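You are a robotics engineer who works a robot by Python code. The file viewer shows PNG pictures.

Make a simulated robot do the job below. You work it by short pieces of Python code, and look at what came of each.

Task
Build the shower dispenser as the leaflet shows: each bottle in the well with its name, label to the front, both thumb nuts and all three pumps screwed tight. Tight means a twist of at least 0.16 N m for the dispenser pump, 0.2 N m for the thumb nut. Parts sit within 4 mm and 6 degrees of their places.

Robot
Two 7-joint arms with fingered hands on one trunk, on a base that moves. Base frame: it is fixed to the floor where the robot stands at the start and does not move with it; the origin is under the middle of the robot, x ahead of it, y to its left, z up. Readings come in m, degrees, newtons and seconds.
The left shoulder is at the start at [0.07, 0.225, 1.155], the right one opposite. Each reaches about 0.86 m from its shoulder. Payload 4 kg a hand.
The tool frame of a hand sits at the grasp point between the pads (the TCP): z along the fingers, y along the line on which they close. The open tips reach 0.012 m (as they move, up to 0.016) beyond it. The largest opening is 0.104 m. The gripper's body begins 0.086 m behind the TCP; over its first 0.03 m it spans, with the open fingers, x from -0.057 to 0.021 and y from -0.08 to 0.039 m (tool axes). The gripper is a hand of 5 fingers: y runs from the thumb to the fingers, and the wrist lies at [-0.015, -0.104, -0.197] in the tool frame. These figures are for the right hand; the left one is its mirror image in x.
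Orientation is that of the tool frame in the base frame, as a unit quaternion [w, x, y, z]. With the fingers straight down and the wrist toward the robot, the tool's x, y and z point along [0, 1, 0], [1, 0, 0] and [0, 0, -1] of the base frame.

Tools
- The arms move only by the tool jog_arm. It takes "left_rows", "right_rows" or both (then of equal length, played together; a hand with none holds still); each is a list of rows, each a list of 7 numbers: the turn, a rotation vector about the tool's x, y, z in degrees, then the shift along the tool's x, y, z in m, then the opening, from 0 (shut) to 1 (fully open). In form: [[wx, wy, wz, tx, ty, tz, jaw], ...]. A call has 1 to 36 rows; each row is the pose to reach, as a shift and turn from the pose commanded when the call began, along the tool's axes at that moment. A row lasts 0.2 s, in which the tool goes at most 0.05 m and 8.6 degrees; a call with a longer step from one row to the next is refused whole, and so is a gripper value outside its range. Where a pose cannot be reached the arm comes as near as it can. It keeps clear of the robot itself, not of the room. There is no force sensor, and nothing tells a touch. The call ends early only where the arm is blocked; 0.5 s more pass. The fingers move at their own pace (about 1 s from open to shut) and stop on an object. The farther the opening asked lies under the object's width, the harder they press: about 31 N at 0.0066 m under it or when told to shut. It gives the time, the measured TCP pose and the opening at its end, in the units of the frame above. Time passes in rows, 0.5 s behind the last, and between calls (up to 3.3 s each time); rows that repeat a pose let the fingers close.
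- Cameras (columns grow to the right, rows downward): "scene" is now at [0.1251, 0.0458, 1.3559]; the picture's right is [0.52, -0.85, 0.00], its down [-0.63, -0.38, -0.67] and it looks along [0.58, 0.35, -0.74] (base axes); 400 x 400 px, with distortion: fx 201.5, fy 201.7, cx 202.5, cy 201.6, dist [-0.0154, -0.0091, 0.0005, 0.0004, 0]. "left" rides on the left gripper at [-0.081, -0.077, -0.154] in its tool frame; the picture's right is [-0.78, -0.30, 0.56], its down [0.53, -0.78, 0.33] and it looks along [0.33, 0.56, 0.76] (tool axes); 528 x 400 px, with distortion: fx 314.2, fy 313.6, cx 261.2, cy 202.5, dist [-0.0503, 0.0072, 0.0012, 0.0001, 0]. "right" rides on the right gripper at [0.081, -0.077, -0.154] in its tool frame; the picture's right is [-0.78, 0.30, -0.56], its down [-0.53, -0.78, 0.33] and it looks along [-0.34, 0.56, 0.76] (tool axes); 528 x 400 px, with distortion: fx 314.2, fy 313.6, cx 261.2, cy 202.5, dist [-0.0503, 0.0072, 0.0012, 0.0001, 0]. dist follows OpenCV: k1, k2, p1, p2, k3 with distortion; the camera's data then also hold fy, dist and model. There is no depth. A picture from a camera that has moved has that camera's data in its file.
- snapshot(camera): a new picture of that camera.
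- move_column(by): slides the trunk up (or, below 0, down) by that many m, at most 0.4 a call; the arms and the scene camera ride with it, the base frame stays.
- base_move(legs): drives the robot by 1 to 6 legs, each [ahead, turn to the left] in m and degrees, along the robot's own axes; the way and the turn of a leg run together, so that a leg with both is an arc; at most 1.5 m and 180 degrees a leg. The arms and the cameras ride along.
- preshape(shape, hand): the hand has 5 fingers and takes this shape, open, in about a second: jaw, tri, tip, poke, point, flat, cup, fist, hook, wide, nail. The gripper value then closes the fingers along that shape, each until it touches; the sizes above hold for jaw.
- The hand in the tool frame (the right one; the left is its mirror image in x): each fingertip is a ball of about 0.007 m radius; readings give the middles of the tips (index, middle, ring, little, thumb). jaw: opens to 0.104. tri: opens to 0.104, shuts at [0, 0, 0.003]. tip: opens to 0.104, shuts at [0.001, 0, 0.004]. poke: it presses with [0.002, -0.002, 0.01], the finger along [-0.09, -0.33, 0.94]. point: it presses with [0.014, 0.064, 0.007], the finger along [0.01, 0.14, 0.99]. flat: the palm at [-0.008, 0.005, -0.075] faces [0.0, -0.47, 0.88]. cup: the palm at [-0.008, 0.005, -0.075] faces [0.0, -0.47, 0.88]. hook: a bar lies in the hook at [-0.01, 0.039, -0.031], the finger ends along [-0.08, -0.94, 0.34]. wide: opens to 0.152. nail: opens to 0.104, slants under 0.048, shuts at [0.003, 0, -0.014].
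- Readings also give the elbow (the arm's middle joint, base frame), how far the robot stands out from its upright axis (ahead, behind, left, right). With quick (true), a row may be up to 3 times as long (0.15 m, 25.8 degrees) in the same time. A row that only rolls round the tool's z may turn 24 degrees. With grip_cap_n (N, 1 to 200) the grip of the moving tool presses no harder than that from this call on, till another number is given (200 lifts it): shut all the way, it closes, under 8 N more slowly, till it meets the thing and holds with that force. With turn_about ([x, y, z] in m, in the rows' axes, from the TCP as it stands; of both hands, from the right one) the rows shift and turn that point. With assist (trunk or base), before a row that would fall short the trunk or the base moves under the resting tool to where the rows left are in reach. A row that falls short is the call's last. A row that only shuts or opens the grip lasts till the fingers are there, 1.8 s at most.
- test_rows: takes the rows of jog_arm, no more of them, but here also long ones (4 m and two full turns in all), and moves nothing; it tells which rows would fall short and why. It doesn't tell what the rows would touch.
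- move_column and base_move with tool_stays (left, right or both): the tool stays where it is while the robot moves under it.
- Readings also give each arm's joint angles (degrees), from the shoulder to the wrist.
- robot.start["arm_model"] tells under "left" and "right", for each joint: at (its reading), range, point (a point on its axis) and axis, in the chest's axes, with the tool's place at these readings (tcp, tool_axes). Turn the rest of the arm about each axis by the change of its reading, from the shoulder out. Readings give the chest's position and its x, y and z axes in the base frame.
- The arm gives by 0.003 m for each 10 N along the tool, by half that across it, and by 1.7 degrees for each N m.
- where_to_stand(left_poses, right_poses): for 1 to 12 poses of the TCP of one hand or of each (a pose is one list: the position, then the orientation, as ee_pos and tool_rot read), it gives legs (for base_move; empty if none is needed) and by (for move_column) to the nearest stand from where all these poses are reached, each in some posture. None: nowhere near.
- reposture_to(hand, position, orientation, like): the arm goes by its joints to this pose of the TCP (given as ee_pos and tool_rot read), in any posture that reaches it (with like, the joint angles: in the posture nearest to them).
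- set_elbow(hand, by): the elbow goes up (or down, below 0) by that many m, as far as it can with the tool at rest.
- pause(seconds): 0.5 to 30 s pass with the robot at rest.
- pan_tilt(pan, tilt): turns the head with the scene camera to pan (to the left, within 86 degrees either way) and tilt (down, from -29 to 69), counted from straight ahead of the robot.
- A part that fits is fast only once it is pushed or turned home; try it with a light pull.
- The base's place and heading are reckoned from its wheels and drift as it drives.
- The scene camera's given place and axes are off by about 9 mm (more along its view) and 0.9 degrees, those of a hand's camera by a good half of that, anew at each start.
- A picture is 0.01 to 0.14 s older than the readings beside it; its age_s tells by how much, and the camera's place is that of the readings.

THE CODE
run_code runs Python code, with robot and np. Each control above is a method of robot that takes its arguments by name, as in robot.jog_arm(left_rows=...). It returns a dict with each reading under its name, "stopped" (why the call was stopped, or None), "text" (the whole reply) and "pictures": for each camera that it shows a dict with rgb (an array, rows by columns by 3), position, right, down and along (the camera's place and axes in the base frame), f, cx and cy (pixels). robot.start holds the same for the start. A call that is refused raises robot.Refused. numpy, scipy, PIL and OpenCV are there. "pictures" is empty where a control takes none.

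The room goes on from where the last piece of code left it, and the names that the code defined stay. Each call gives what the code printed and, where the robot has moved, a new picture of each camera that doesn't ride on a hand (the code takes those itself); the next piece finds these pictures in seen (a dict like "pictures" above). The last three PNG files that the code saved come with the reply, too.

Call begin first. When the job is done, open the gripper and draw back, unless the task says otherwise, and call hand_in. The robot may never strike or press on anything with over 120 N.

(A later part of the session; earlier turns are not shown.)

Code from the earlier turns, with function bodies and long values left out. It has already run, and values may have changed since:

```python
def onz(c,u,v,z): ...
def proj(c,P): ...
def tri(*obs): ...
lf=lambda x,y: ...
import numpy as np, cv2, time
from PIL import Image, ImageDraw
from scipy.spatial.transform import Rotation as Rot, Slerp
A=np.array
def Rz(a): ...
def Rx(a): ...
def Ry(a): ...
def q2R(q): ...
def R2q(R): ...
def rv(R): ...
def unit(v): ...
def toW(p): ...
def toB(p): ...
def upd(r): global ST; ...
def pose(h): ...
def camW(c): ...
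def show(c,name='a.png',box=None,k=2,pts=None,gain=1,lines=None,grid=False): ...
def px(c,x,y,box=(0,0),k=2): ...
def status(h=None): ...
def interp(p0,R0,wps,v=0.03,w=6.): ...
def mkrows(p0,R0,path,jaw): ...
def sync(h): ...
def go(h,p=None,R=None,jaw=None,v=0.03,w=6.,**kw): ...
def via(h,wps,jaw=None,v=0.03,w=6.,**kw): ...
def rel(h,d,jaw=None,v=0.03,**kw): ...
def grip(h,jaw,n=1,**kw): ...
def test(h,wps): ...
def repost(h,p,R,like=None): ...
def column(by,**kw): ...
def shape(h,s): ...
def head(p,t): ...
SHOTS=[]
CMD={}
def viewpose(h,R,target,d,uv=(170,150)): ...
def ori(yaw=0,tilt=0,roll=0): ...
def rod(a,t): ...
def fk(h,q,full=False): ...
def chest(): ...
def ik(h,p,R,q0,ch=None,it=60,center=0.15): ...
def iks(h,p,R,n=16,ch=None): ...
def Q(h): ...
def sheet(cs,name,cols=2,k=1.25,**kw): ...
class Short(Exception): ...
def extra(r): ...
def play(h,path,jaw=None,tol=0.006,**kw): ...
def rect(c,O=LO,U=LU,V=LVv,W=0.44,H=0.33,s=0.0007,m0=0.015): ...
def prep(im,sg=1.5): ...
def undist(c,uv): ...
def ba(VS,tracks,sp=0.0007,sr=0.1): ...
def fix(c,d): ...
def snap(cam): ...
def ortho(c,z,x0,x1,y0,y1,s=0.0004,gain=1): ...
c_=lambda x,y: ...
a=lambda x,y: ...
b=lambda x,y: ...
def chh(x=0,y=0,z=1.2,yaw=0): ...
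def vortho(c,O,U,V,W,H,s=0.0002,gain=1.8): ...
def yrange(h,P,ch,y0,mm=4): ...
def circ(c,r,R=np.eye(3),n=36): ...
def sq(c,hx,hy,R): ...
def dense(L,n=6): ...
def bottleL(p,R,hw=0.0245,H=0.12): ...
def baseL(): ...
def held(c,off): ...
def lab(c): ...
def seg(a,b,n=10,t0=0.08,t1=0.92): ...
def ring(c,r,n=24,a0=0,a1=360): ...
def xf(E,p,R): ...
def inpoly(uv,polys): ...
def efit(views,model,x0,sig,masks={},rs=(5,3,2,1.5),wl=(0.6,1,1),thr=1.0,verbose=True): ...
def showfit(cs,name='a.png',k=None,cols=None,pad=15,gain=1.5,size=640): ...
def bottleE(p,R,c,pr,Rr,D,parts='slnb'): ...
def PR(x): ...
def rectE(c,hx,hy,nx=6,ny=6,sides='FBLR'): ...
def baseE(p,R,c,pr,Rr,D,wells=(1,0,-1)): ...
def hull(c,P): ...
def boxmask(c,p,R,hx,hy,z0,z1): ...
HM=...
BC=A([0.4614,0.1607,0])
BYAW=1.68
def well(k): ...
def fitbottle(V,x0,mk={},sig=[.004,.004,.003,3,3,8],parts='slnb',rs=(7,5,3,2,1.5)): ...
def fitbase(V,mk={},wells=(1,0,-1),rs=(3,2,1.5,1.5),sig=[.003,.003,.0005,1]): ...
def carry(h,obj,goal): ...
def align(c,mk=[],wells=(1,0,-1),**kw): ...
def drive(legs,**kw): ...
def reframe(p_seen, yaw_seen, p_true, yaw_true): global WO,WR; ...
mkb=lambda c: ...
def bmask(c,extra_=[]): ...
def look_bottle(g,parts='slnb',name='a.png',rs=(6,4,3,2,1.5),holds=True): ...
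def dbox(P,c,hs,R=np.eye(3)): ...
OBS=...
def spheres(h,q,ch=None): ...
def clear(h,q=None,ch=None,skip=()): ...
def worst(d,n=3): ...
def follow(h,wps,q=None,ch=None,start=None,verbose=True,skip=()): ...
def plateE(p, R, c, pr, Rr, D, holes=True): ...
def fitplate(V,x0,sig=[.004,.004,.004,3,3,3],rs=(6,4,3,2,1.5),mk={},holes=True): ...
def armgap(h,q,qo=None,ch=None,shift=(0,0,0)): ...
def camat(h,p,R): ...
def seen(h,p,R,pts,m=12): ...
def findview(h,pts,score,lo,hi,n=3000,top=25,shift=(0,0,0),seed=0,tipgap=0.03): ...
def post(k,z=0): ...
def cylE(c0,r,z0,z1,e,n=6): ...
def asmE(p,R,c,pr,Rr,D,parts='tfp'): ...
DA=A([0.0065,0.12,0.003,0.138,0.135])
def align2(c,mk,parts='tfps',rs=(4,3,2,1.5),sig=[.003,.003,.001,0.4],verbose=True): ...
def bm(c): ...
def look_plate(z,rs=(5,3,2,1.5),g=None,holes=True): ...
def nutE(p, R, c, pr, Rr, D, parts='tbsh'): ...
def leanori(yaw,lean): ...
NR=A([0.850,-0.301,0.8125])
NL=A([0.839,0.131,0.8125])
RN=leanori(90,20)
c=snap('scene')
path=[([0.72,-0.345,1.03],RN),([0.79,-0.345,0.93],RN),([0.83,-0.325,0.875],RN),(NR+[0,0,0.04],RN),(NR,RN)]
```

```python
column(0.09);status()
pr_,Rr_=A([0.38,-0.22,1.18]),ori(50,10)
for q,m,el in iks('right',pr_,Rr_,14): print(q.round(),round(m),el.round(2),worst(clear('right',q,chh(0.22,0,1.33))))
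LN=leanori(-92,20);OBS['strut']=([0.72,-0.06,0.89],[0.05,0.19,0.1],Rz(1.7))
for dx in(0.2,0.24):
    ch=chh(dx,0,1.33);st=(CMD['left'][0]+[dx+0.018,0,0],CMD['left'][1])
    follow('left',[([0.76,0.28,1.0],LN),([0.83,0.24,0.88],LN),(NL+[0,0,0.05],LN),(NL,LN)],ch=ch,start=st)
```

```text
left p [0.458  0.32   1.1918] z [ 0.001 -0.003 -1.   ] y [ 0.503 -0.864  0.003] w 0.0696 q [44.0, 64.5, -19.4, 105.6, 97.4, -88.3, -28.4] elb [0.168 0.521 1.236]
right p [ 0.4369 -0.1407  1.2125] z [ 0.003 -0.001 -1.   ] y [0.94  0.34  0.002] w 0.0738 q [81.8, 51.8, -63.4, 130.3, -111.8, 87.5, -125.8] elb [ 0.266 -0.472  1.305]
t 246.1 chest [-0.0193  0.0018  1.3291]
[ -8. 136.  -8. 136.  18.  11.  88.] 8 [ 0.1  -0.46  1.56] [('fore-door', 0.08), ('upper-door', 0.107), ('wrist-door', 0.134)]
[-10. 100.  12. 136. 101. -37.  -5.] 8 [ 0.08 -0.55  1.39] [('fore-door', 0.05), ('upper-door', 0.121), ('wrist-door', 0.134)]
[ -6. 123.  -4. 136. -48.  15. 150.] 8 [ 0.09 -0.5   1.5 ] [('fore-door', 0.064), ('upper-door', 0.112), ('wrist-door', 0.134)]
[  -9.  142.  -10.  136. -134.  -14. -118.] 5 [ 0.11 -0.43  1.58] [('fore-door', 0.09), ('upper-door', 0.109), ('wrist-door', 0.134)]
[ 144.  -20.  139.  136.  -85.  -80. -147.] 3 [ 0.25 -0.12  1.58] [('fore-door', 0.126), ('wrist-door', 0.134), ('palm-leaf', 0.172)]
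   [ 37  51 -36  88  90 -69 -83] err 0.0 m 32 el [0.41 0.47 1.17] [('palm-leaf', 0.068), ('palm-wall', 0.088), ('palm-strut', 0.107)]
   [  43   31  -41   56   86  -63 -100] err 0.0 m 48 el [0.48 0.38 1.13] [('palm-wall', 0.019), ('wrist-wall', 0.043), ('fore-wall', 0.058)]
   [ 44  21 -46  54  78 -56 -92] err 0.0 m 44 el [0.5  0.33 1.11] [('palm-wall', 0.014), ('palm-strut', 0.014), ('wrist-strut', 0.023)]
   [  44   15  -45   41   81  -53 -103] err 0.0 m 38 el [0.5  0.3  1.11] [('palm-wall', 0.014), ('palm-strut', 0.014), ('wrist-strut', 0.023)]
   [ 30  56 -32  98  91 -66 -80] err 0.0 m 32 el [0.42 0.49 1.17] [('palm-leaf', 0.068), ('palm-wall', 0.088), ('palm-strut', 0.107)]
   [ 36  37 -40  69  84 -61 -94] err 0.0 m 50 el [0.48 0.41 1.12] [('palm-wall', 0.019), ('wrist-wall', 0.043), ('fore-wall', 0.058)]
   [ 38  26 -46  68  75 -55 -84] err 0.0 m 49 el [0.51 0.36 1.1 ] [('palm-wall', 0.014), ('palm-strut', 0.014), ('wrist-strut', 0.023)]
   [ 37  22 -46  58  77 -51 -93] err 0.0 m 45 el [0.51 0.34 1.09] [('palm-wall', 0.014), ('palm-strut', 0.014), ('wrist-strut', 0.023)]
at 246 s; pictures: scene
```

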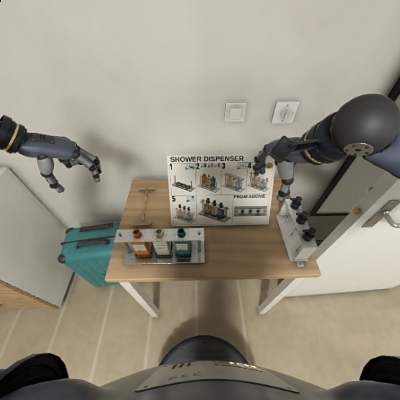

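```python
shape('left','tip');grip('left',0.5)
ch=chh(0.174,-0.052,1.33,-15);print(worst(clear('right',Q('right'),ch)),worst(clear('left',Q('left'),ch)))
drive([[0,-15],[0.2,0]]);status()
wps=[([0.74,0.30,1.08],LN),([0.78,0.29,0.98],LN),([0.825,0.25,0.89],LN)]
follow('left',wps+[(NL+[0,0,0.06],LN),(NL,LN)]);r=test('left',wps+[(NL+[0,0,0.06],LN),(NL,LN)])
assert 'every row' in r['text']
for w in wps:
    go('left',*w);print(Q('left'),toW(ST['left_elbow']),worst(clear('left')))
c=snap('left');show(c,'a.png',k=2.4,gain=1.3,lines=[circ([0.839,0.131,0.8125],0.012),[[0.893,y,0.8] for y in np.arange(-0.1,0.3,0.02)]])
```

```text
[('fore-door', 0.065), ('upper-door', 0.113), ('palm-door', 0.14)] [('palm-wall', 0.106), ('wrist-wall', 0.129), ('fore-wall', 0.136)]
chest [ 0.1733 -0.0535  1.3302] heading -15.25
left p [0.7173 0.1316 1.1937] z [ 0.009 -0.004 -1.   ] y [ 0.258 -0.966  0.007] w 0.0512 q [43.7, 64.7, -19.2, 105.8, 97.4, -88.0, -28.5] elb [0.494 0.401 1.238]
right p [ 0.5768 -0.3065  1.2141] z [ 0.008 -0.    -1.   ] y [0.996 0.085 0.008] w 0.0738 q [81.8, 51.8, -63.3, 130.4, -111.7, 87.5, -125.8] elb [ 0.329 -0.587  1.308]
t 251.3 chest [ 0.1733 -0.0535  1.3302]
   [  14   96  -31   92  135  -53 -103] err 0.0 m 29 el [0.4  0.46 1.36] [('palm-leaf', 0.099), ('palm-wall', 0.107), ('wrist-wall', 0.13)]
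   [  16   72  -24   78  113  -61 -101] err 0.0 m 36 el [0.43 0.43 1.23] [('palm-wall', 0.068), ('palm-leaf', 0.081), ('wrist-wall', 0.092)]
   [  27   53  -26   60   99  -63 -107] err 0.0 m 52 el [0.47 0.36 1.15] [('palm-wall', 0.024), ('wrist-wall', 0.048), ('fore-wall', 0.062)]
   [ 31  42 -31  64  86 -57 -94] err 0.0 m 53 el [0.49 0.31 1.12] [('palm-strut', 0.013), ('palm-wall', 0.014), ('wrist-strut', 0.023)]
   [  31   36  -30   51   87  -55 -105] err 0.0 m 49 el [0.5  0.28 1.11] [('palm-wall', 0.014), ('palm-strut', 0.015), ('wrist-strut', 0.023)]
every row is in reach
left fingertips at the last pose, as now bent (base frame): [[0.722, 0.623, 0.806], [0.685, 0.63, 0.857], [0.688, 0.642, 0.87], [0.691, 0.651, 0.881], [0.661, 0.65, 0.808]]
[-11.3  71.6  19.8  93.3 105.9 -75.  -88.4] [0.3864 0.4475 1.2298] [('palm-leaf', 0.107), ('palm-wall', 0.107), ('wrist-wall', 0.131)]
[  9.1  62.6  -4.8  78.6  99.1 -70.7 -97.8] [0.4213 0.4175 1.1802] [('palm-wall', 0.065), ('palm-leaf', 0.084), ('wrist-wall', 0.089)]
[  23.6   48.2  -15.3   59.9   89.9  -68.2 -106.6] [0.472  0.3498 1.1318] [('palm-wall', 0.022), ('wrist-wall', 0.046), ('fore-wall', 0.06)]
at 256 s; pictures: scene, a.png
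```

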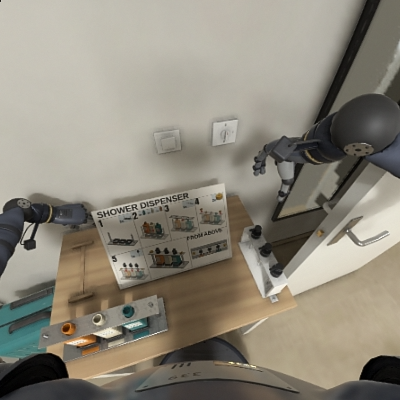

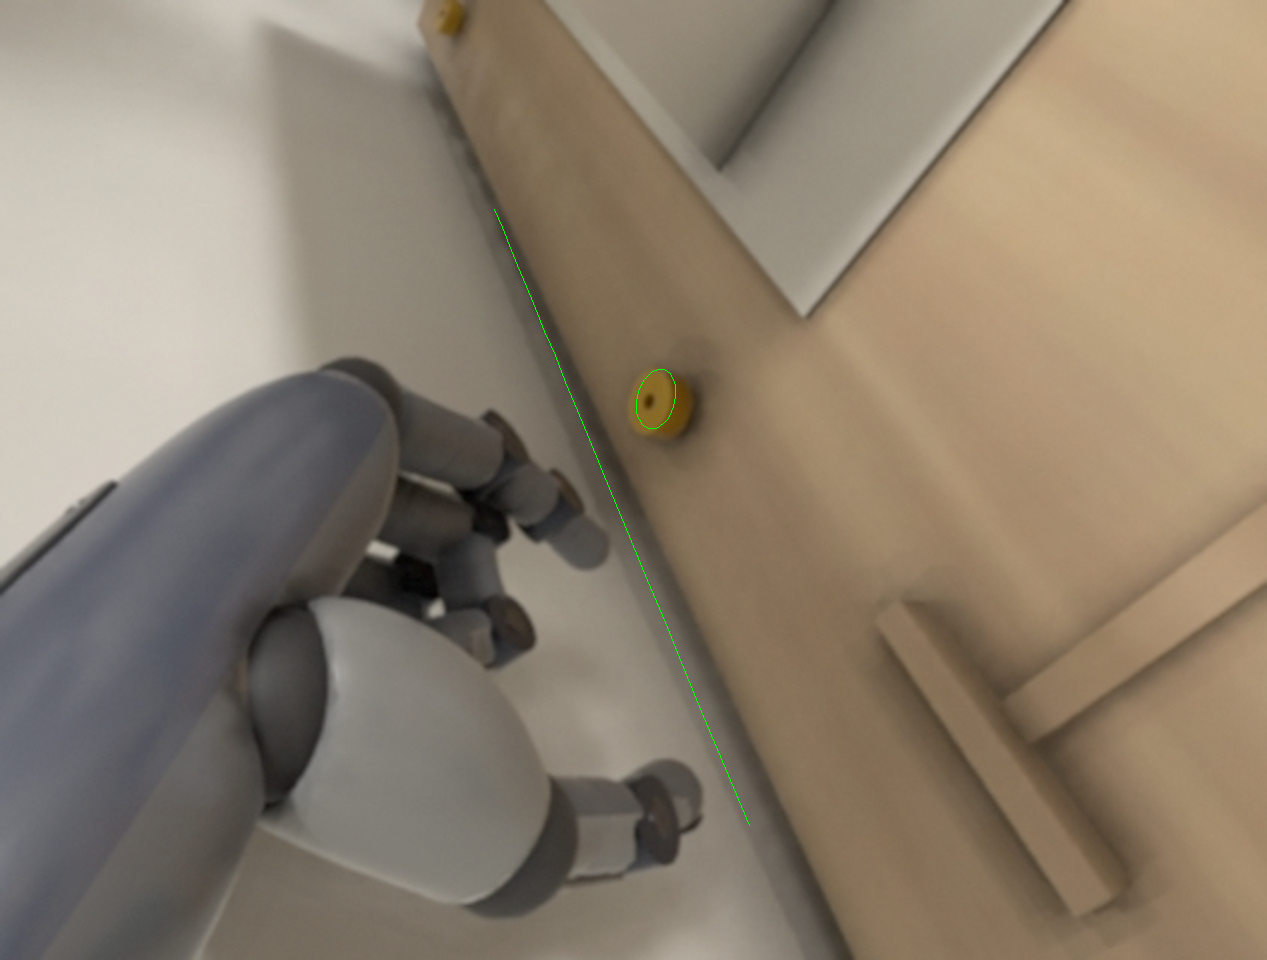

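```python
V=[SHOTS[-1]]
go('left',NL+[0.0,0.04,0.06],LN,v=0.02);V.append(snap('left'))
go('left',NL+[0.002,0,0.04],LN,v=0.015);V.append(snap('left'));print(worst(clear('left')),pose('left')[0]-CMD['left'][0])
def mod(x,c,xr): return nutE(A(x[:3]),np.eye(3),c,A(xr[:3]),np.eye(3),x[3:])
x=efit(V,mod,[0.841,0.133,0.8005,0.013,0.012,0.003],[.005,.005,.002,.003,.004,.001],rs=(6,4,3,2,1.5));showfit(V,'b.png',cols=3,size=440,pad=8)
show(V[-1],'a.png',k=2.4,gain=1.3)
```

```text
[('palm-wall', 0.008), ('palm-strut', 0.02), ('wrist-strut', 0.026)] [ 0.0035 -0.0008 -0.0028]
fit [0.838  0.1344 0.806  0.0122 0.0111 0.0026] 
 sd [0.0002 0.0002 0.0003 0.0001 0.0002 0.0001] med 0.31599796272561453 n [46, 46, 46]
at 258 s; pictures: scene, b.png, a.png
```

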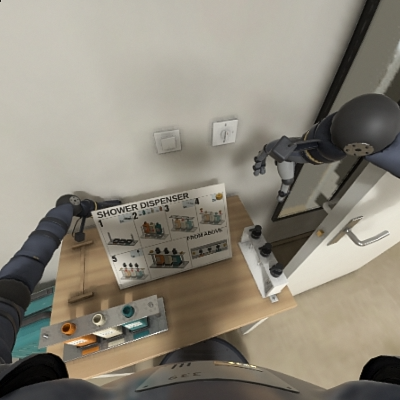

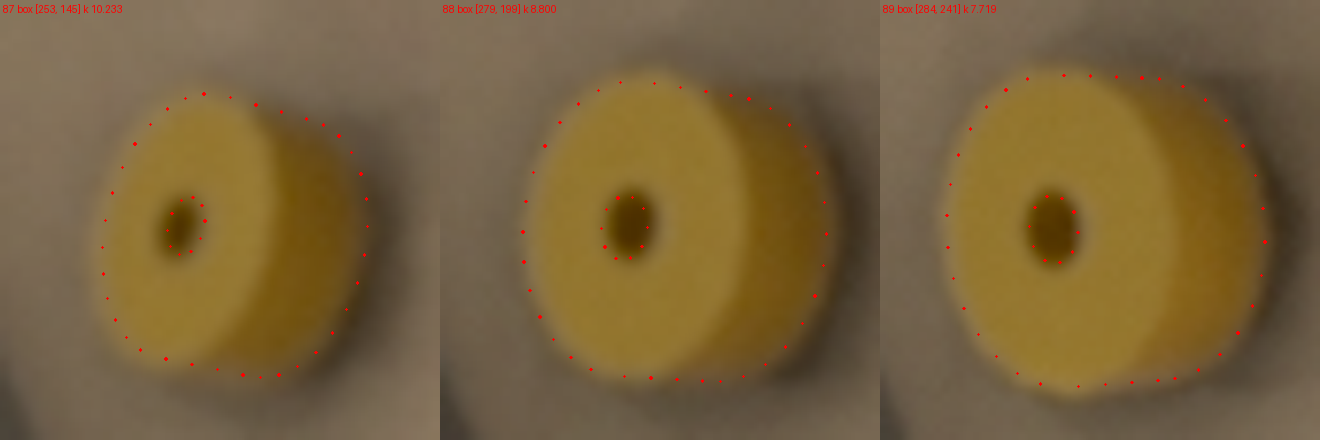

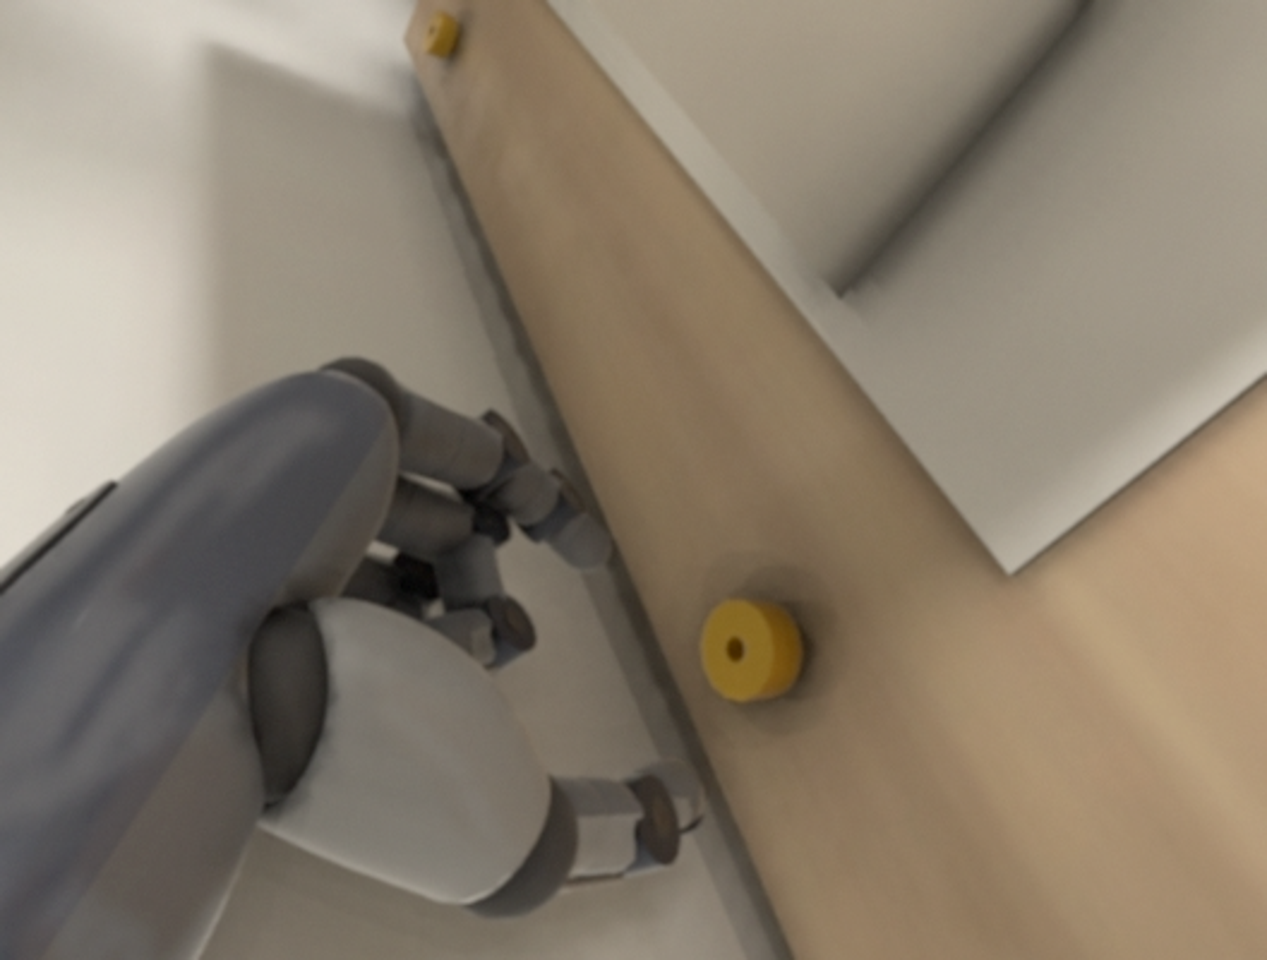

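```python
go('left',NL+[-0.03,0.06,0.04],leanori(-110,12),v=0.02);V.append(snap('left'));print(worst(clear('left')))
go('left',NL+[-0.002,0.002,0.025],LN,v=0.015);V.append(snap('left'));print(worst(clear('left')),pose('left')[0])
print(tri(px(V[0],805,318,k=2.4),px(V[2],1010,575,k=2.4)))
x=efit(V,mod,[0.84,0.133,0.803,0.0125,0.012,0.003],[.005,.005,.004,.003,.004,.001],rs=(6,4,3,2,1.5));showfit(V,'b.png',cols=3,size=440,pad=8)
```

```text
[('palm-strut', 0.009), ('fore-wall', 0.02), ('palm-wall', 0.021)]
[('palm-wall', 0.012), ('palm-strut', 0.017), ('wrist-strut', 0.025)] [0.8404 0.1327 0.8362]
(array([0.7739, 0.1554, 0.8041]), [0.0001, 0.0001])
fit [0.8385 0.1342 0.8062 0.0122 0.0109 0.0025] 
 sd [0.0002 0.0001 0.0002 0.0001 0.0002 0.0001] med 0.3651396079704794 n [46, 46, 46, 42, 46]
at 261 s; pictures: scene, b.png
```

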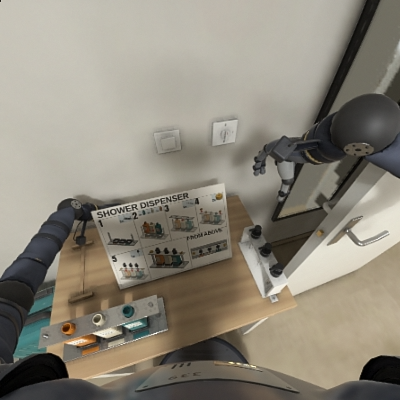

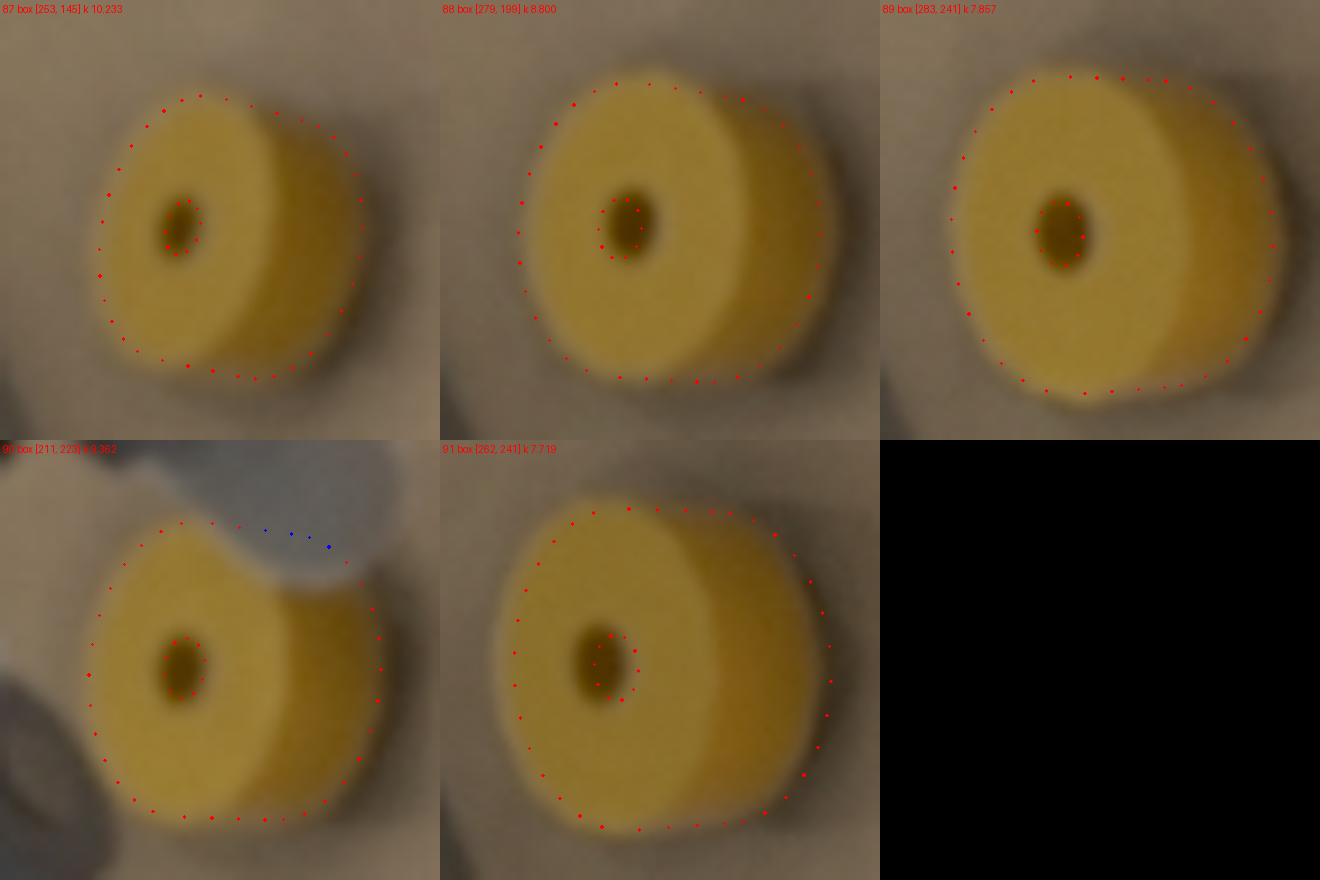

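```python
rel('left',[-0.002,0.0013,-0.0198],v=0.005);print(pose('left')[0],ST['left_fingertips']);c0=snap('left')
w=grip('left',0.0,grip_cap_n=7);print(w,ST['left_fingertips']);c1=snap('left')
rel('left',[-0.004,0,0.03],v=0.008);print(ST['left_width']);c2=snap('left')
sheet([c0,c1,c2],'a.png',cols=3,k=3.1,box=(190,200,330,370),gain=1.4)
```

```text
[0.8366 0.1342 0.8151] [[-0.0005, 0.0339, 0.0044], [0.0089, -0.0041, -0.0468], [0.0252, -0.0076, -0.0548], [0.0366, -0.0078, -0.0618], [0.0001, -0.0341, 0.0028]]
0.023 [[-0.0001, 0.0177, 0.0039], [0.0091, -0.0034, -0.0502], [0.0252, -0.0067, -0.059], [0.036, -0.0079, -0.0617], [0.0001, -0.0185, 0.0035]]
0.0225
at 265 s; pictures: scene, a.png
```

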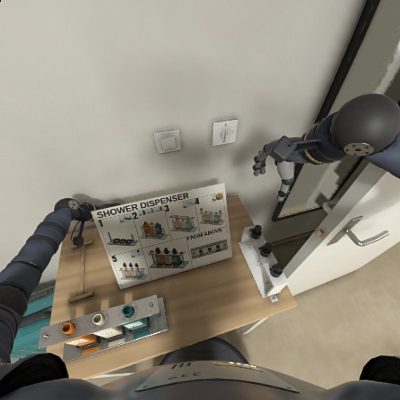

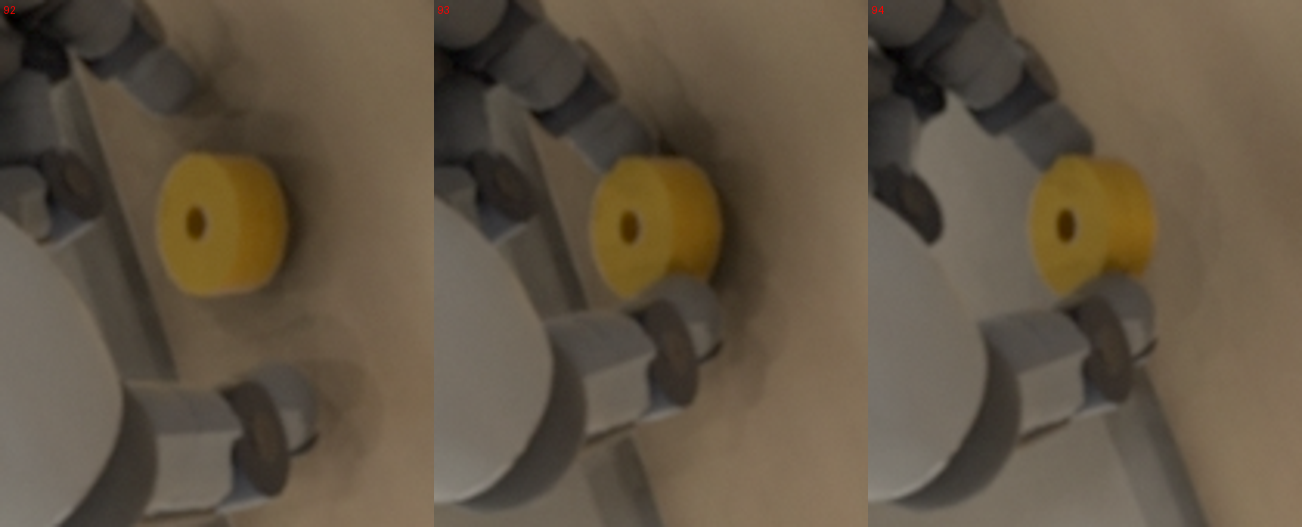

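```python
for w in [([0.825,0.15,0.87],LN),([0.82,0.25,0.89],LN),([0.77,0.29,0.98],LN),([0.66,0.27,1.04],LN)]:
    go('left',*w,v=0.025)
print(ST['left_width'],Q('left'))
SN=A([0.48,-0.15,0.8125])
wps=[([0.55,0.1,1.05],LN),([0.49,-0.14,1.0],LN),(SN+[0,0,0.05],LN),(SN,LN)]
q=Q('left');st=CMD['left']
for w in wps:
    q,e,m=follow('left',[w],q,None,st);st=(A(w[0]),w[1]);print('     ',armgap('left',q))
r=test('left',wps)
```

```text
0.0214 [-35.2  61.4  37.6 111.3  99.3 -70.9 -84.1]
   [-28  52  19 143  71 -71 -48] err 0.028 m 1 el [0.3  0.42 1.15] [('palm-leaf', 0.075), ('palm-strut', 0.113), ('palm-disp', 0.119)]
      (0.3300000562499966, 'upper/upper')
   [ 14  22 -54 138  17 -85 -15] err 0.057 m 1 el [0.42 0.23 1.03] [('upper-disp', 0.012), ('fore-disp', 0.024), ('palm-disp', 0.074)]
      (0.1843676290828262, 'palm/palm')
   [  6  26 -61 119   7 -59 -16] err 0.0 m 10 el [0.37 0.26 1.03] [('upper-disp', 0.016), ('fore-disp', 0.028), ('wrist-disp', 0.061)]
      (0.2884596795624122, 'fore/palm')
   [  4  25 -62 110   5 -50 -16] err 0.0 m 29 el [0.37 0.26 1.03] [('fore-disp', 0.003), ('wrist-disp', 0.028), ('upper-disp', 0.029)]
      (0.321157392900898, 'fore/palm')
left hand would fall short: row 1, 2, 3 (row 1: joint 4 at its end (1 is at the shoulder); short by 0.014 m and 0.0 degrees; another posture of the arm reaches the last pose; with assist the robot looks for a place from which the rows are in reach)
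left fingertips at the last pose, as now bent (base frame): [[0.839, 0.192, 0.808], [0.816, 0.188, 0.87], [0.82, 0.201, 0.882], [0.822, 0.211, 0.89], [0.806, 0.204, 0.809]]
at 270 s; pictures: scene
```

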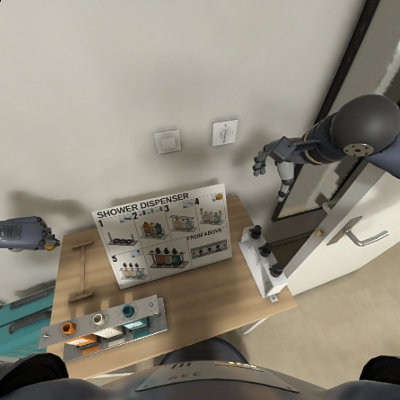

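```python
drive([[-0.2,0],[0,15.25]]);column(-0.07);status()
def LO_(yaw): return Rz(yaw+92)@LN
P=post(1,0.975)
wps=[([0.46,0.33,1.02],LO_(-70)),(P,LO_(-50))]
q,e,m=follow('left',wps,skip=('disp',))
follow('left',[(post(1,0.95),LO_(y)) for y in(-50,-20,10,-50,-90,-130,-170,-200)],q,None,wps[-1],skip=('disp',))
```

```text
chest [-0.0132 -0.0006  1.3314] heading 0.08
left p [0.3681 0.4388 0.97  ] z [ 0.327  0.094 -0.94 ] y [ 0.235 -0.972 -0.016] w 0.0216 q [-35.0, 61.3, 37.2, 111.1, 99.2, -70.9, -84.2] elb [-0.016  0.517  1.131]
right p [ 0.4432 -0.1413  1.1427] z [ 0.006  0.002 -1.   ] y [0.939 0.344 0.006] w 0.0738 q [81.5, 51.8, -63.4, 130.4, -112.1, 87.4, -125.7] elb [ 0.275 -0.474  1.239]
t 274.8 chest [-0.0139 -0.0004  1.262 ]
   [ 14  74 -14 116  89 -58 -50] err 0.0 m 28 el [0.1  0.54 1.18] [('palm-table', 0.217), ('palm-leaf', 0.241), ('palm-strut', 0.242)]
   [ 14  68 -22 125  56 -58 -13] err 0.0 m 19 el [0.1  0.53 1.14] [('palm-leaf', 0.206), ('palm-table', 0.209), ('palm-strut', 0.209)]
   [ 12  66 -24 123  53 -55 -13] err 0.0 m 21 el [0.1  0.52 1.13] [('palm-table', 0.184), ('palm-leaf', 0.196), ('palm-strut', 0.205)]
   [ 15  55 -27 128  27 -78  20] err 0.0 m 16 el [0.12 0.49 1.08] [('palm-table', 0.184), ('palm-leaf', 0.187), ('palm-strut', 0.2)]
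   [  25   44  -36  125   12 -103   43] err 0.0 m 12 el [0.17 0.45 1.05] [('palm-table', 0.184), ('palm-leaf', 0.185), ('palm-strut', 0.199)]
   [ 24  73 -40 123  53 -48  -7] err 0.0 m 16 el [0.11 0.54 1.17] [('palm-table', 0.184), ('palm-leaf', 0.185), ('palm-strut', 0.199)]
   [ 31  72 -42 108 100 -54 -77] err 0.0 m 24 el [0.13 0.53 1.17] [('palm-table', 0.184), ('palm-leaf', 0.195), ('palm-strut', 0.204)]
   [  42   59  -44   90  108  -88 -116] err 0.0 m 27 el [0.19 0.5  1.14] [('palm-table', 0.184), ('palm-leaf', 0.206), ('palm-strut', 0.215)]
   [  62   51  -66   77  108 -108 -149] err 0.0 m 7 el [0.26 0.47 1.16] [('palm-table', 0.184), ('palm-leaf', 0.201), ('palm-strut', 0.21)]
   [  74   45  -85   73  104 -114 -171] err 0.018 m 1 el [0.3  0.44 1.19] [('palm-table', 0.184), ('fore-leaf', 0.186), ('wrist-leaf', 0.194)]
at 275 s; pictures: scene
```

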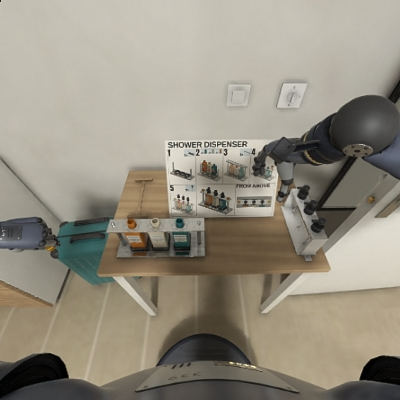

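```python
via('left',[([0.42,0.37,1.02],LO_(-70)),(post(1,0.98),LO_(-70))]);print(ST['left_width'],Q('left'))
pts=[post(1,0.92),post(1,0.99),post(1,0.935)+[-0.03,0.02,0],post(1,0.935)+[0.03,-0.03,0]]
def sc_(c):
    d=c-post(1,0.95);az=np.degrees(np.arctan2(d[1],d[0]))%360;el=np.degrees(np.arcsin(d[2]/np.linalg.norm(d)))
    return np.linalg.norm(d)+0.003*abs(az-245)+0.004*abs(el-18)
out=findview('right',pts,sc_,[0.34,0.0,0.9,20,0,-30],[0.54,0.2,1.06,90,45,30],n=10000,top=60,seed=2,shift=(0,0,-0.03))
```

```text
0.0211 [-43.8 113.7  16.1 118.7 103.5 -15.6 -46.7]
0.315 [ 0.534  0.189  0.996 82.567 43.465 -9.184] [0.41  0.045 1.036] [  73   14 -101   80 -140  -10 -152] 0.06 palm/palm ('palm-disp', 0.034)
0.338 [ 0.535  0.199  1.013 74.261 37.515 -4.933] [0.402 0.073 1.076] [  75   13  -97   84 -140    5 -147] 0.059 palm/palm ('palm-disp', 0.057)
0.345 [ 0.504  0.191  1.051 66.23  43.505 -1.523] [0.358 0.072 1.101] [  59   17  -77   98 -153   19 -147] 0.076 palm/palm ('palm-disp', 0.087)
0.346 [ 0.526  0.195  1.029 55.944 31.354 -1.004] [0.37  0.115 1.114] [  67   12  -84   94 -156   35 -132] 0.062 palm/palm ('palm-disp', 0.079)
at 277 s; pictures: scene
```

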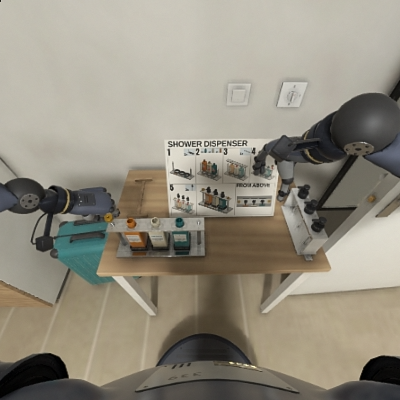

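```python
r=upd(robot.set_elbow(hand='left',by=-0.2));print(extra(r),Q('left'),pose('left')[0]-CMD['left'][0])
pv_,Rv_=A([0.50,0.165,1.012]),ori(72,42,-4);print(visible('right',pv_,Rv_,pts))
wps=[([0.45,0.0,1.10],ori(45,15,0)),([0.48,0.12,1.05],ori(68,38,-4)),(pv_,Rv_)]
q,e,m=follow('right',wps);print(armgap('right',q));r=test('right',wps)
assert 'every row' in r['text']
for w in wps: go('right',*w);print(Q('right'),worst(clear('right'),2),armgap('right',Q('right')))
cr,cl=snap('right'),snap('left');sheet([cr,cl],'a.png',gain=1.2,lines=baseL()[4:6])
```

```text
[-60.9 103.7  39.4 118.6  92.5 -27.1 -42. ] [ 0.0005 -0.0013 -0.0025]
True
   [  83   41  -82  128 -130   59 -129] err 0.0 m 13 el [ 0.32 -0.43  1.23] [('upper-door', 0.14), ('fore-door', 0.152), ('palm-disp', 0.174)]
   [  65   30  -83  110 -152   22 -142] err 0.0 m 12 el [ 0.33 -0.37  1.14] [('palm-disp', 0.092), ('wrist-disp', 0.121), ('upper-door', 0.14)]
   [  62   21  -85   96 -150   10 -149] err 0.0 m 13 el [ 0.33 -0.33  1.11] [('palm-disp', 0.049), ('wrist-disp', 0.075), ('fore-disp', 0.087)]
(0.07032119599976382, 'palm/palm')
every row is in reach
right fingertips at the last pose, as now bent (base frame): [[0.5, 0.347, 1.037], [0.511, 0.36, 1.038], [0.579, 0.32, 1.049], [0.591, 0.324, 1.053], [0.557, 0.311, 0.979]]
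[  71.9   38.   -70.1  128.3 -131.3   66.2 -135.1] [('upper-door', 0.146), ('fore-door', 0.158)] (0.2204766712325385, 'palm/palm')
[  59.6   28.5  -77.2  110.  -145.5   24.4 -152.7] [('palm-disp', 0.089), ('wrist-disp', 0.117)] (0.11515170777774202, 'palm/palm')
[  59.9   20.9  -82.9   95.9 -144.    10.8 -156.7] [('palm-disp', 0.048), ('wrist-disp', 0.074)] (0.06715921333711616, 'palm/palm')
at 282 s; pictures: scene, a.png
```

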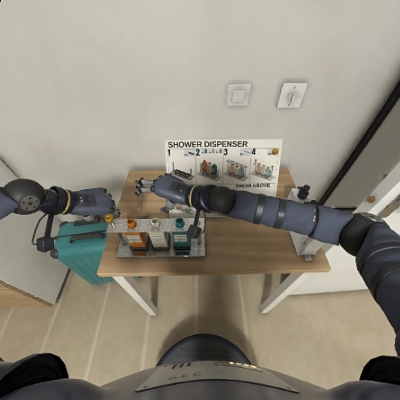

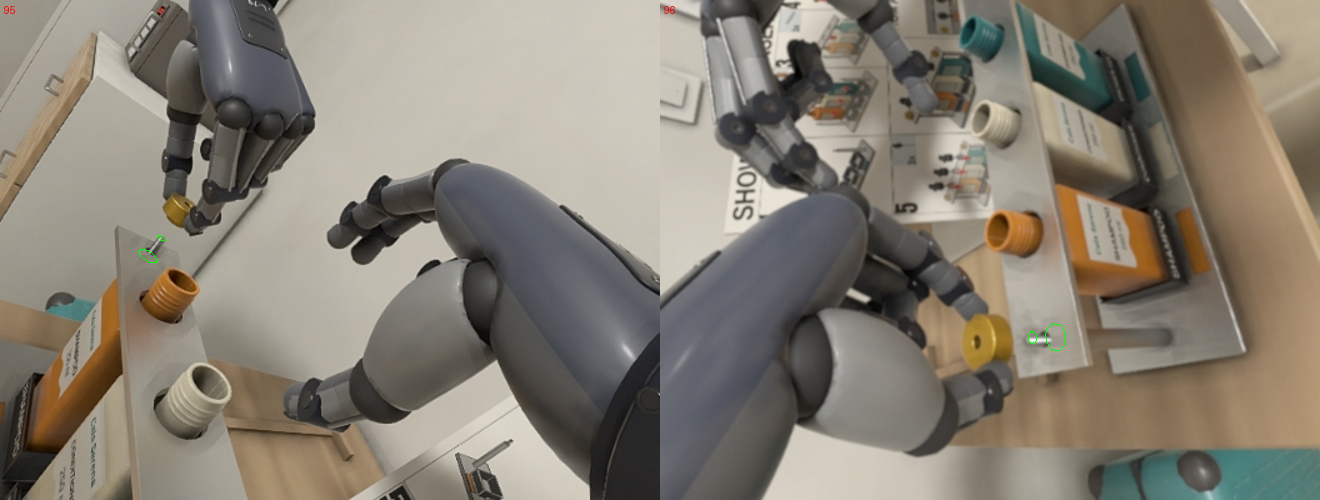

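```python
lib15='''
DN=A([0.0126,0.0115,0.0028])
def topE(p,R,c,pr,Rr,ks=(1,-1)):
    e=Rr.T@(c['position']-pr);E=[]
    E.append(rectE([0,0,0.1245],0.024,0.1525,6,40,('F' if e[0]>-0.024 else '')+('B' if e[0]<0.024 else '')+('L' if e[1]<0.1525 else '')+('R' if e[1]>-0.1525 else '')))
    for k in ks:
        E+=[cylE([0,k*0.135,0],0.003,0.126,0.137,e,6)]
    return xf(np.vstack(E),p,R)
def crop_at(c,P,h=35,k=9,**kw):
    u,v=proj(c,P)[0];box=(int(u-h),int(v-h),int(u-h)+2*h,int(v-h)+2*h);im=show(c,None,box,k,**kw);ImageDraw.Draw(im).text((3,3),f"{c['id']} box {box[:2]} k {k}",fill=(255,0,0));return im,box
def pair(cs,P,name='a.png',h=35,k=9,fit=False,**kw):
    o=Image.new('RGB',(2*h*k*len(cs),2*h*k));bs=[]
    for i,c in enumerate(cs):
        im,b=crop_at(c,P,h,k,pts=(c['fit'][0][c['fit'][1]] if fit else None),**kw);o.paste(im,(2*h*k*i,0));bs.append(b[:2])
    o.save(name);return bs
'''
exec(lib15)
print(pair([cr,cl],post(1,0.962),h=41,k=8,gain=1.2))
```

```text
[(97, 136), (238, 229)]
at 282 s; pictures: a.png
```

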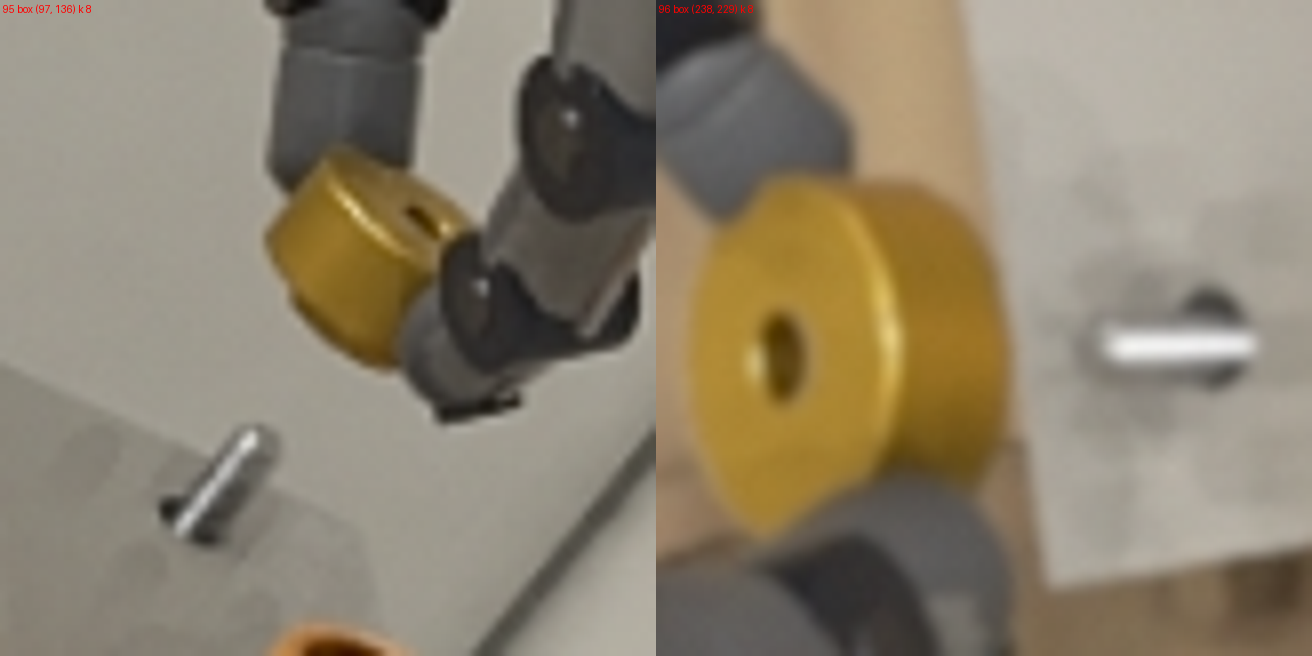

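```python
lib16='''
def tipmask(c,h,r=0.0085,idx=(0,4),L=0.05):
    p,R=c['poses'][h];T=A(c['tips'][h]);out=[]
    S=A([[x,y,z] for x in(-1,0,1) for y in(-1,0,1) for z in(-1,0,1) if(x,y,z)!=(0,0,0)],float);S/=np.linalg.norm(S,axis=1,keepdims=True)
    for i in idx:
        t=T[i];d=A([0,0.55*np.sign(t[1]),-0.83]) if i!=4 else A([0,-0.25,-0.97])
        P=np.vstack([t+r*S,t+d*0.02+(r+0.002)*S,t+d*L+(r+0.003)*S])@R.T+p
        if np.linalg.norm(R@t+p-c['position'])<np.linalg.norm(p-c['position'])+0.002: out.append(hull(c,P))
    return out
def snap2():
    cs=[snap('right'),snap('left')]
    for c in cs:c['tips']={h:ST[h+'_fingertips'] for h in('left','right')}
    return cs
def alignT(c,mk,ks=(1,-1),parts='p',rs=(4,3,2,1.5),verbose=True,sig=[.002,.002,.0015,0.15]):
    def mod(x,c,xr): return np.vstack([topE(A(x[:3]),Rz(x[3]),c,A(xr[:3]),Rz(xr[3]),ks)]+([asmE(A(x[:3]),Rz(x[3]),c,A(xr[:3]),Rz(xr[3]),DA,parts)] if parts else []))
    x=efit([c],mod,[BC[0],BC[1],0.8105,BYAW],sig,{c['id']:mk},rs=rs,verbose=verbose)
    dR=Rz(BYAW-x[3]);c['position']=A([BC[0],BC[1],0.8105])+dR@(c['position']-x[:3])
    for k in('right','down','along'): c[k]=dR@c[k]
    P,ok=c['fit'];c['afit']=((P-x[:3])@dR.T+[BC[0],BC[1],0.8105],ok)
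    return x
def PN(x): return A(x[:3]),Rot.from_rotvec([x[3],x[4],0],degrees=True).as_matrix()
def fitnut(V,x0,h,idx=(0,4),sig=[.003,.003,.003,5,5],rs=(6,4,3,2,1.5),parts='tTbsh'):
    def mod(x,c,xr): return nutE(*PN(x),c,*PN(xr),DN,parts)
    return efit(V,mod,x0,sig,{c['id']:tipmask(c,h,idx=idx) for c in V},rs=rs)
'''
exec(lib16)
for c in(cr,cl):c['tips']={h:ST[h+'_fingertips'] for h in('left','right')}
x0=np.r_[pose('left')[0]+[0.001,0,-0.006],0,0]
xn=fitnut([cr,cl],x0,'left');print(xn[:3]-post(1),pose('left')[0]);pair([cr,cl],post(1,0.962),h=41,k=8,gain=1.2,fit=True,lines=[circ(post(1,0.9475),0.003),circ(post(1,0.935),0.0036)])
```

```text
fit [0.4587 0.2974 0.9688 1.8766 1.0943] 
 sd [0.0002 0.0001 0.0001 0.7516 0.5724] med 0.37063698136939727 n [26, 43]
[0.0013 0.0018 0.9688] [0.4586 0.2946 0.9785]
at 282 s; pictures: a.png
```

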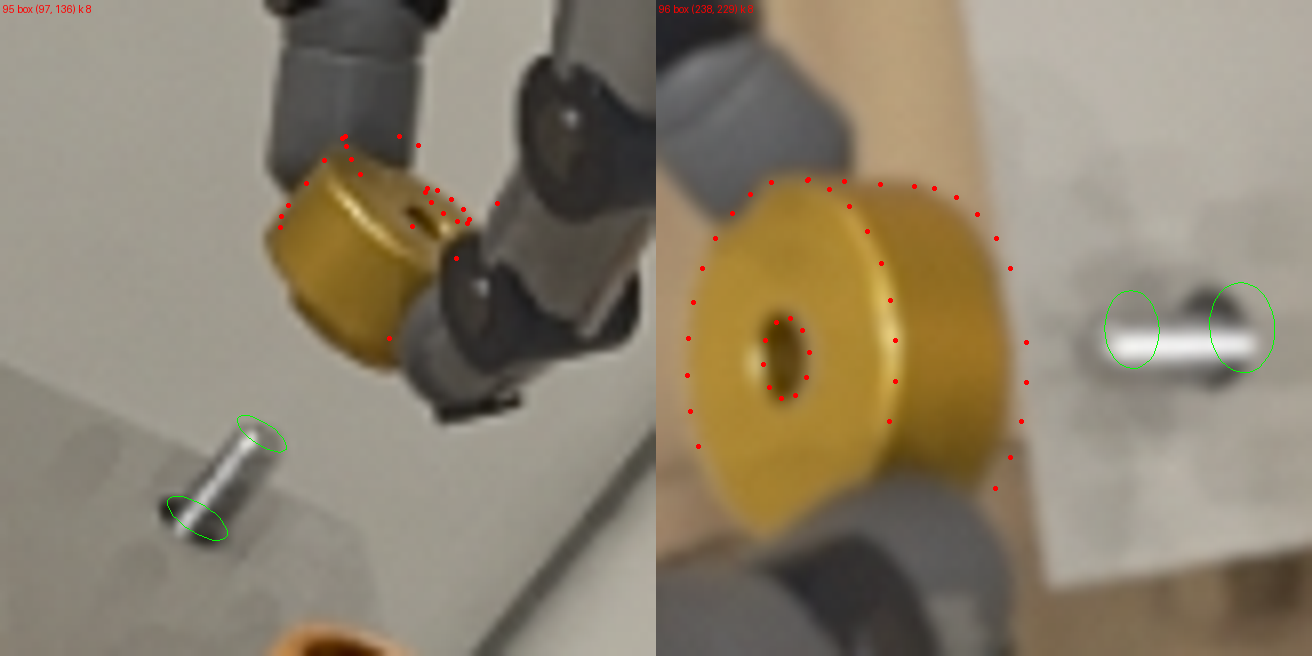

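```python
def neckm(c,z1=0.958,r=0.0135): return [hull(c,np.vstack([circ(well(k)+[0,0,0.934],r),circ(well(k)+[0,0,z1],r)])) for k in(1,0,-1)]
def nutm(c,x): return [hull(c,np.vstack([circ(x[:3]+A([0,0,-0.005]),0.015),circ(x[:3]+A([0,0,0.014]),0.015)]))]
HLT=[[(0,222),(90,158),(150,141),(175,150),(255,215),(268,245),(240,260),(250,290),(290,290),(290,335),(240,370),(200,387),(108,347),(70,400),(0,400)]]
def mm(c,xn): return ([HM['right']] if c['cam']=='right' else HLT)+neckm(c)+nutm(c,xn)
for c in(cr,cl): alignT(c,mm(c,xn),ks=(1,),parts='')
def mod(x,c,xr): return nutE(*PN(x),c,*PN(xr),x[5:])
x=efit([cr,cl],mod,np.r_[xn[:3],0,0,0.0126,0.010,0.0028],[.003,.003,.003,5,5,.001,.002,.001],{c['id']:tipmask(c,'left') for c in(cr,cl)},rs=(6,4,3,2,1.5),wl=(0.4,1,1))
print(x[:3]-post(1));pair([cr,cl],post(1,0.962),h=41,k=8,gain=1.2,fit=True,lines=[circ(post(1,0.9475),0.003),circ(post(1,0.935),0.0036)])
for c in(cr,cl):c['fit']=c['afit']
showfit([cr,cl],'b.png')
```

```text
fit [0.4621 0.16   0.8099 1.9342] 
 sd [0.0007 0.0016 0.0007 0.092 ] med 0.22915861098884846 n [31]
fit [0.464  0.1598 0.8121 1.8779] 
 sd [0.0013 0.0002 0.0012 0.0965] med 0.13912087993523464 n [28]
fit [0.4584 0.298  0.967  2.0904 0.3331 0.0124 0.0104 0.0029] 
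 sd [0.0002 0.0002 0.0002 0.8375 0.8495 0.0002 0.0002 0.0001] med 0.18700995351621286 n [32, 35]
[0.001  0.0023 0.967 ]
at 282 s; pictures: a.png, b.png
```

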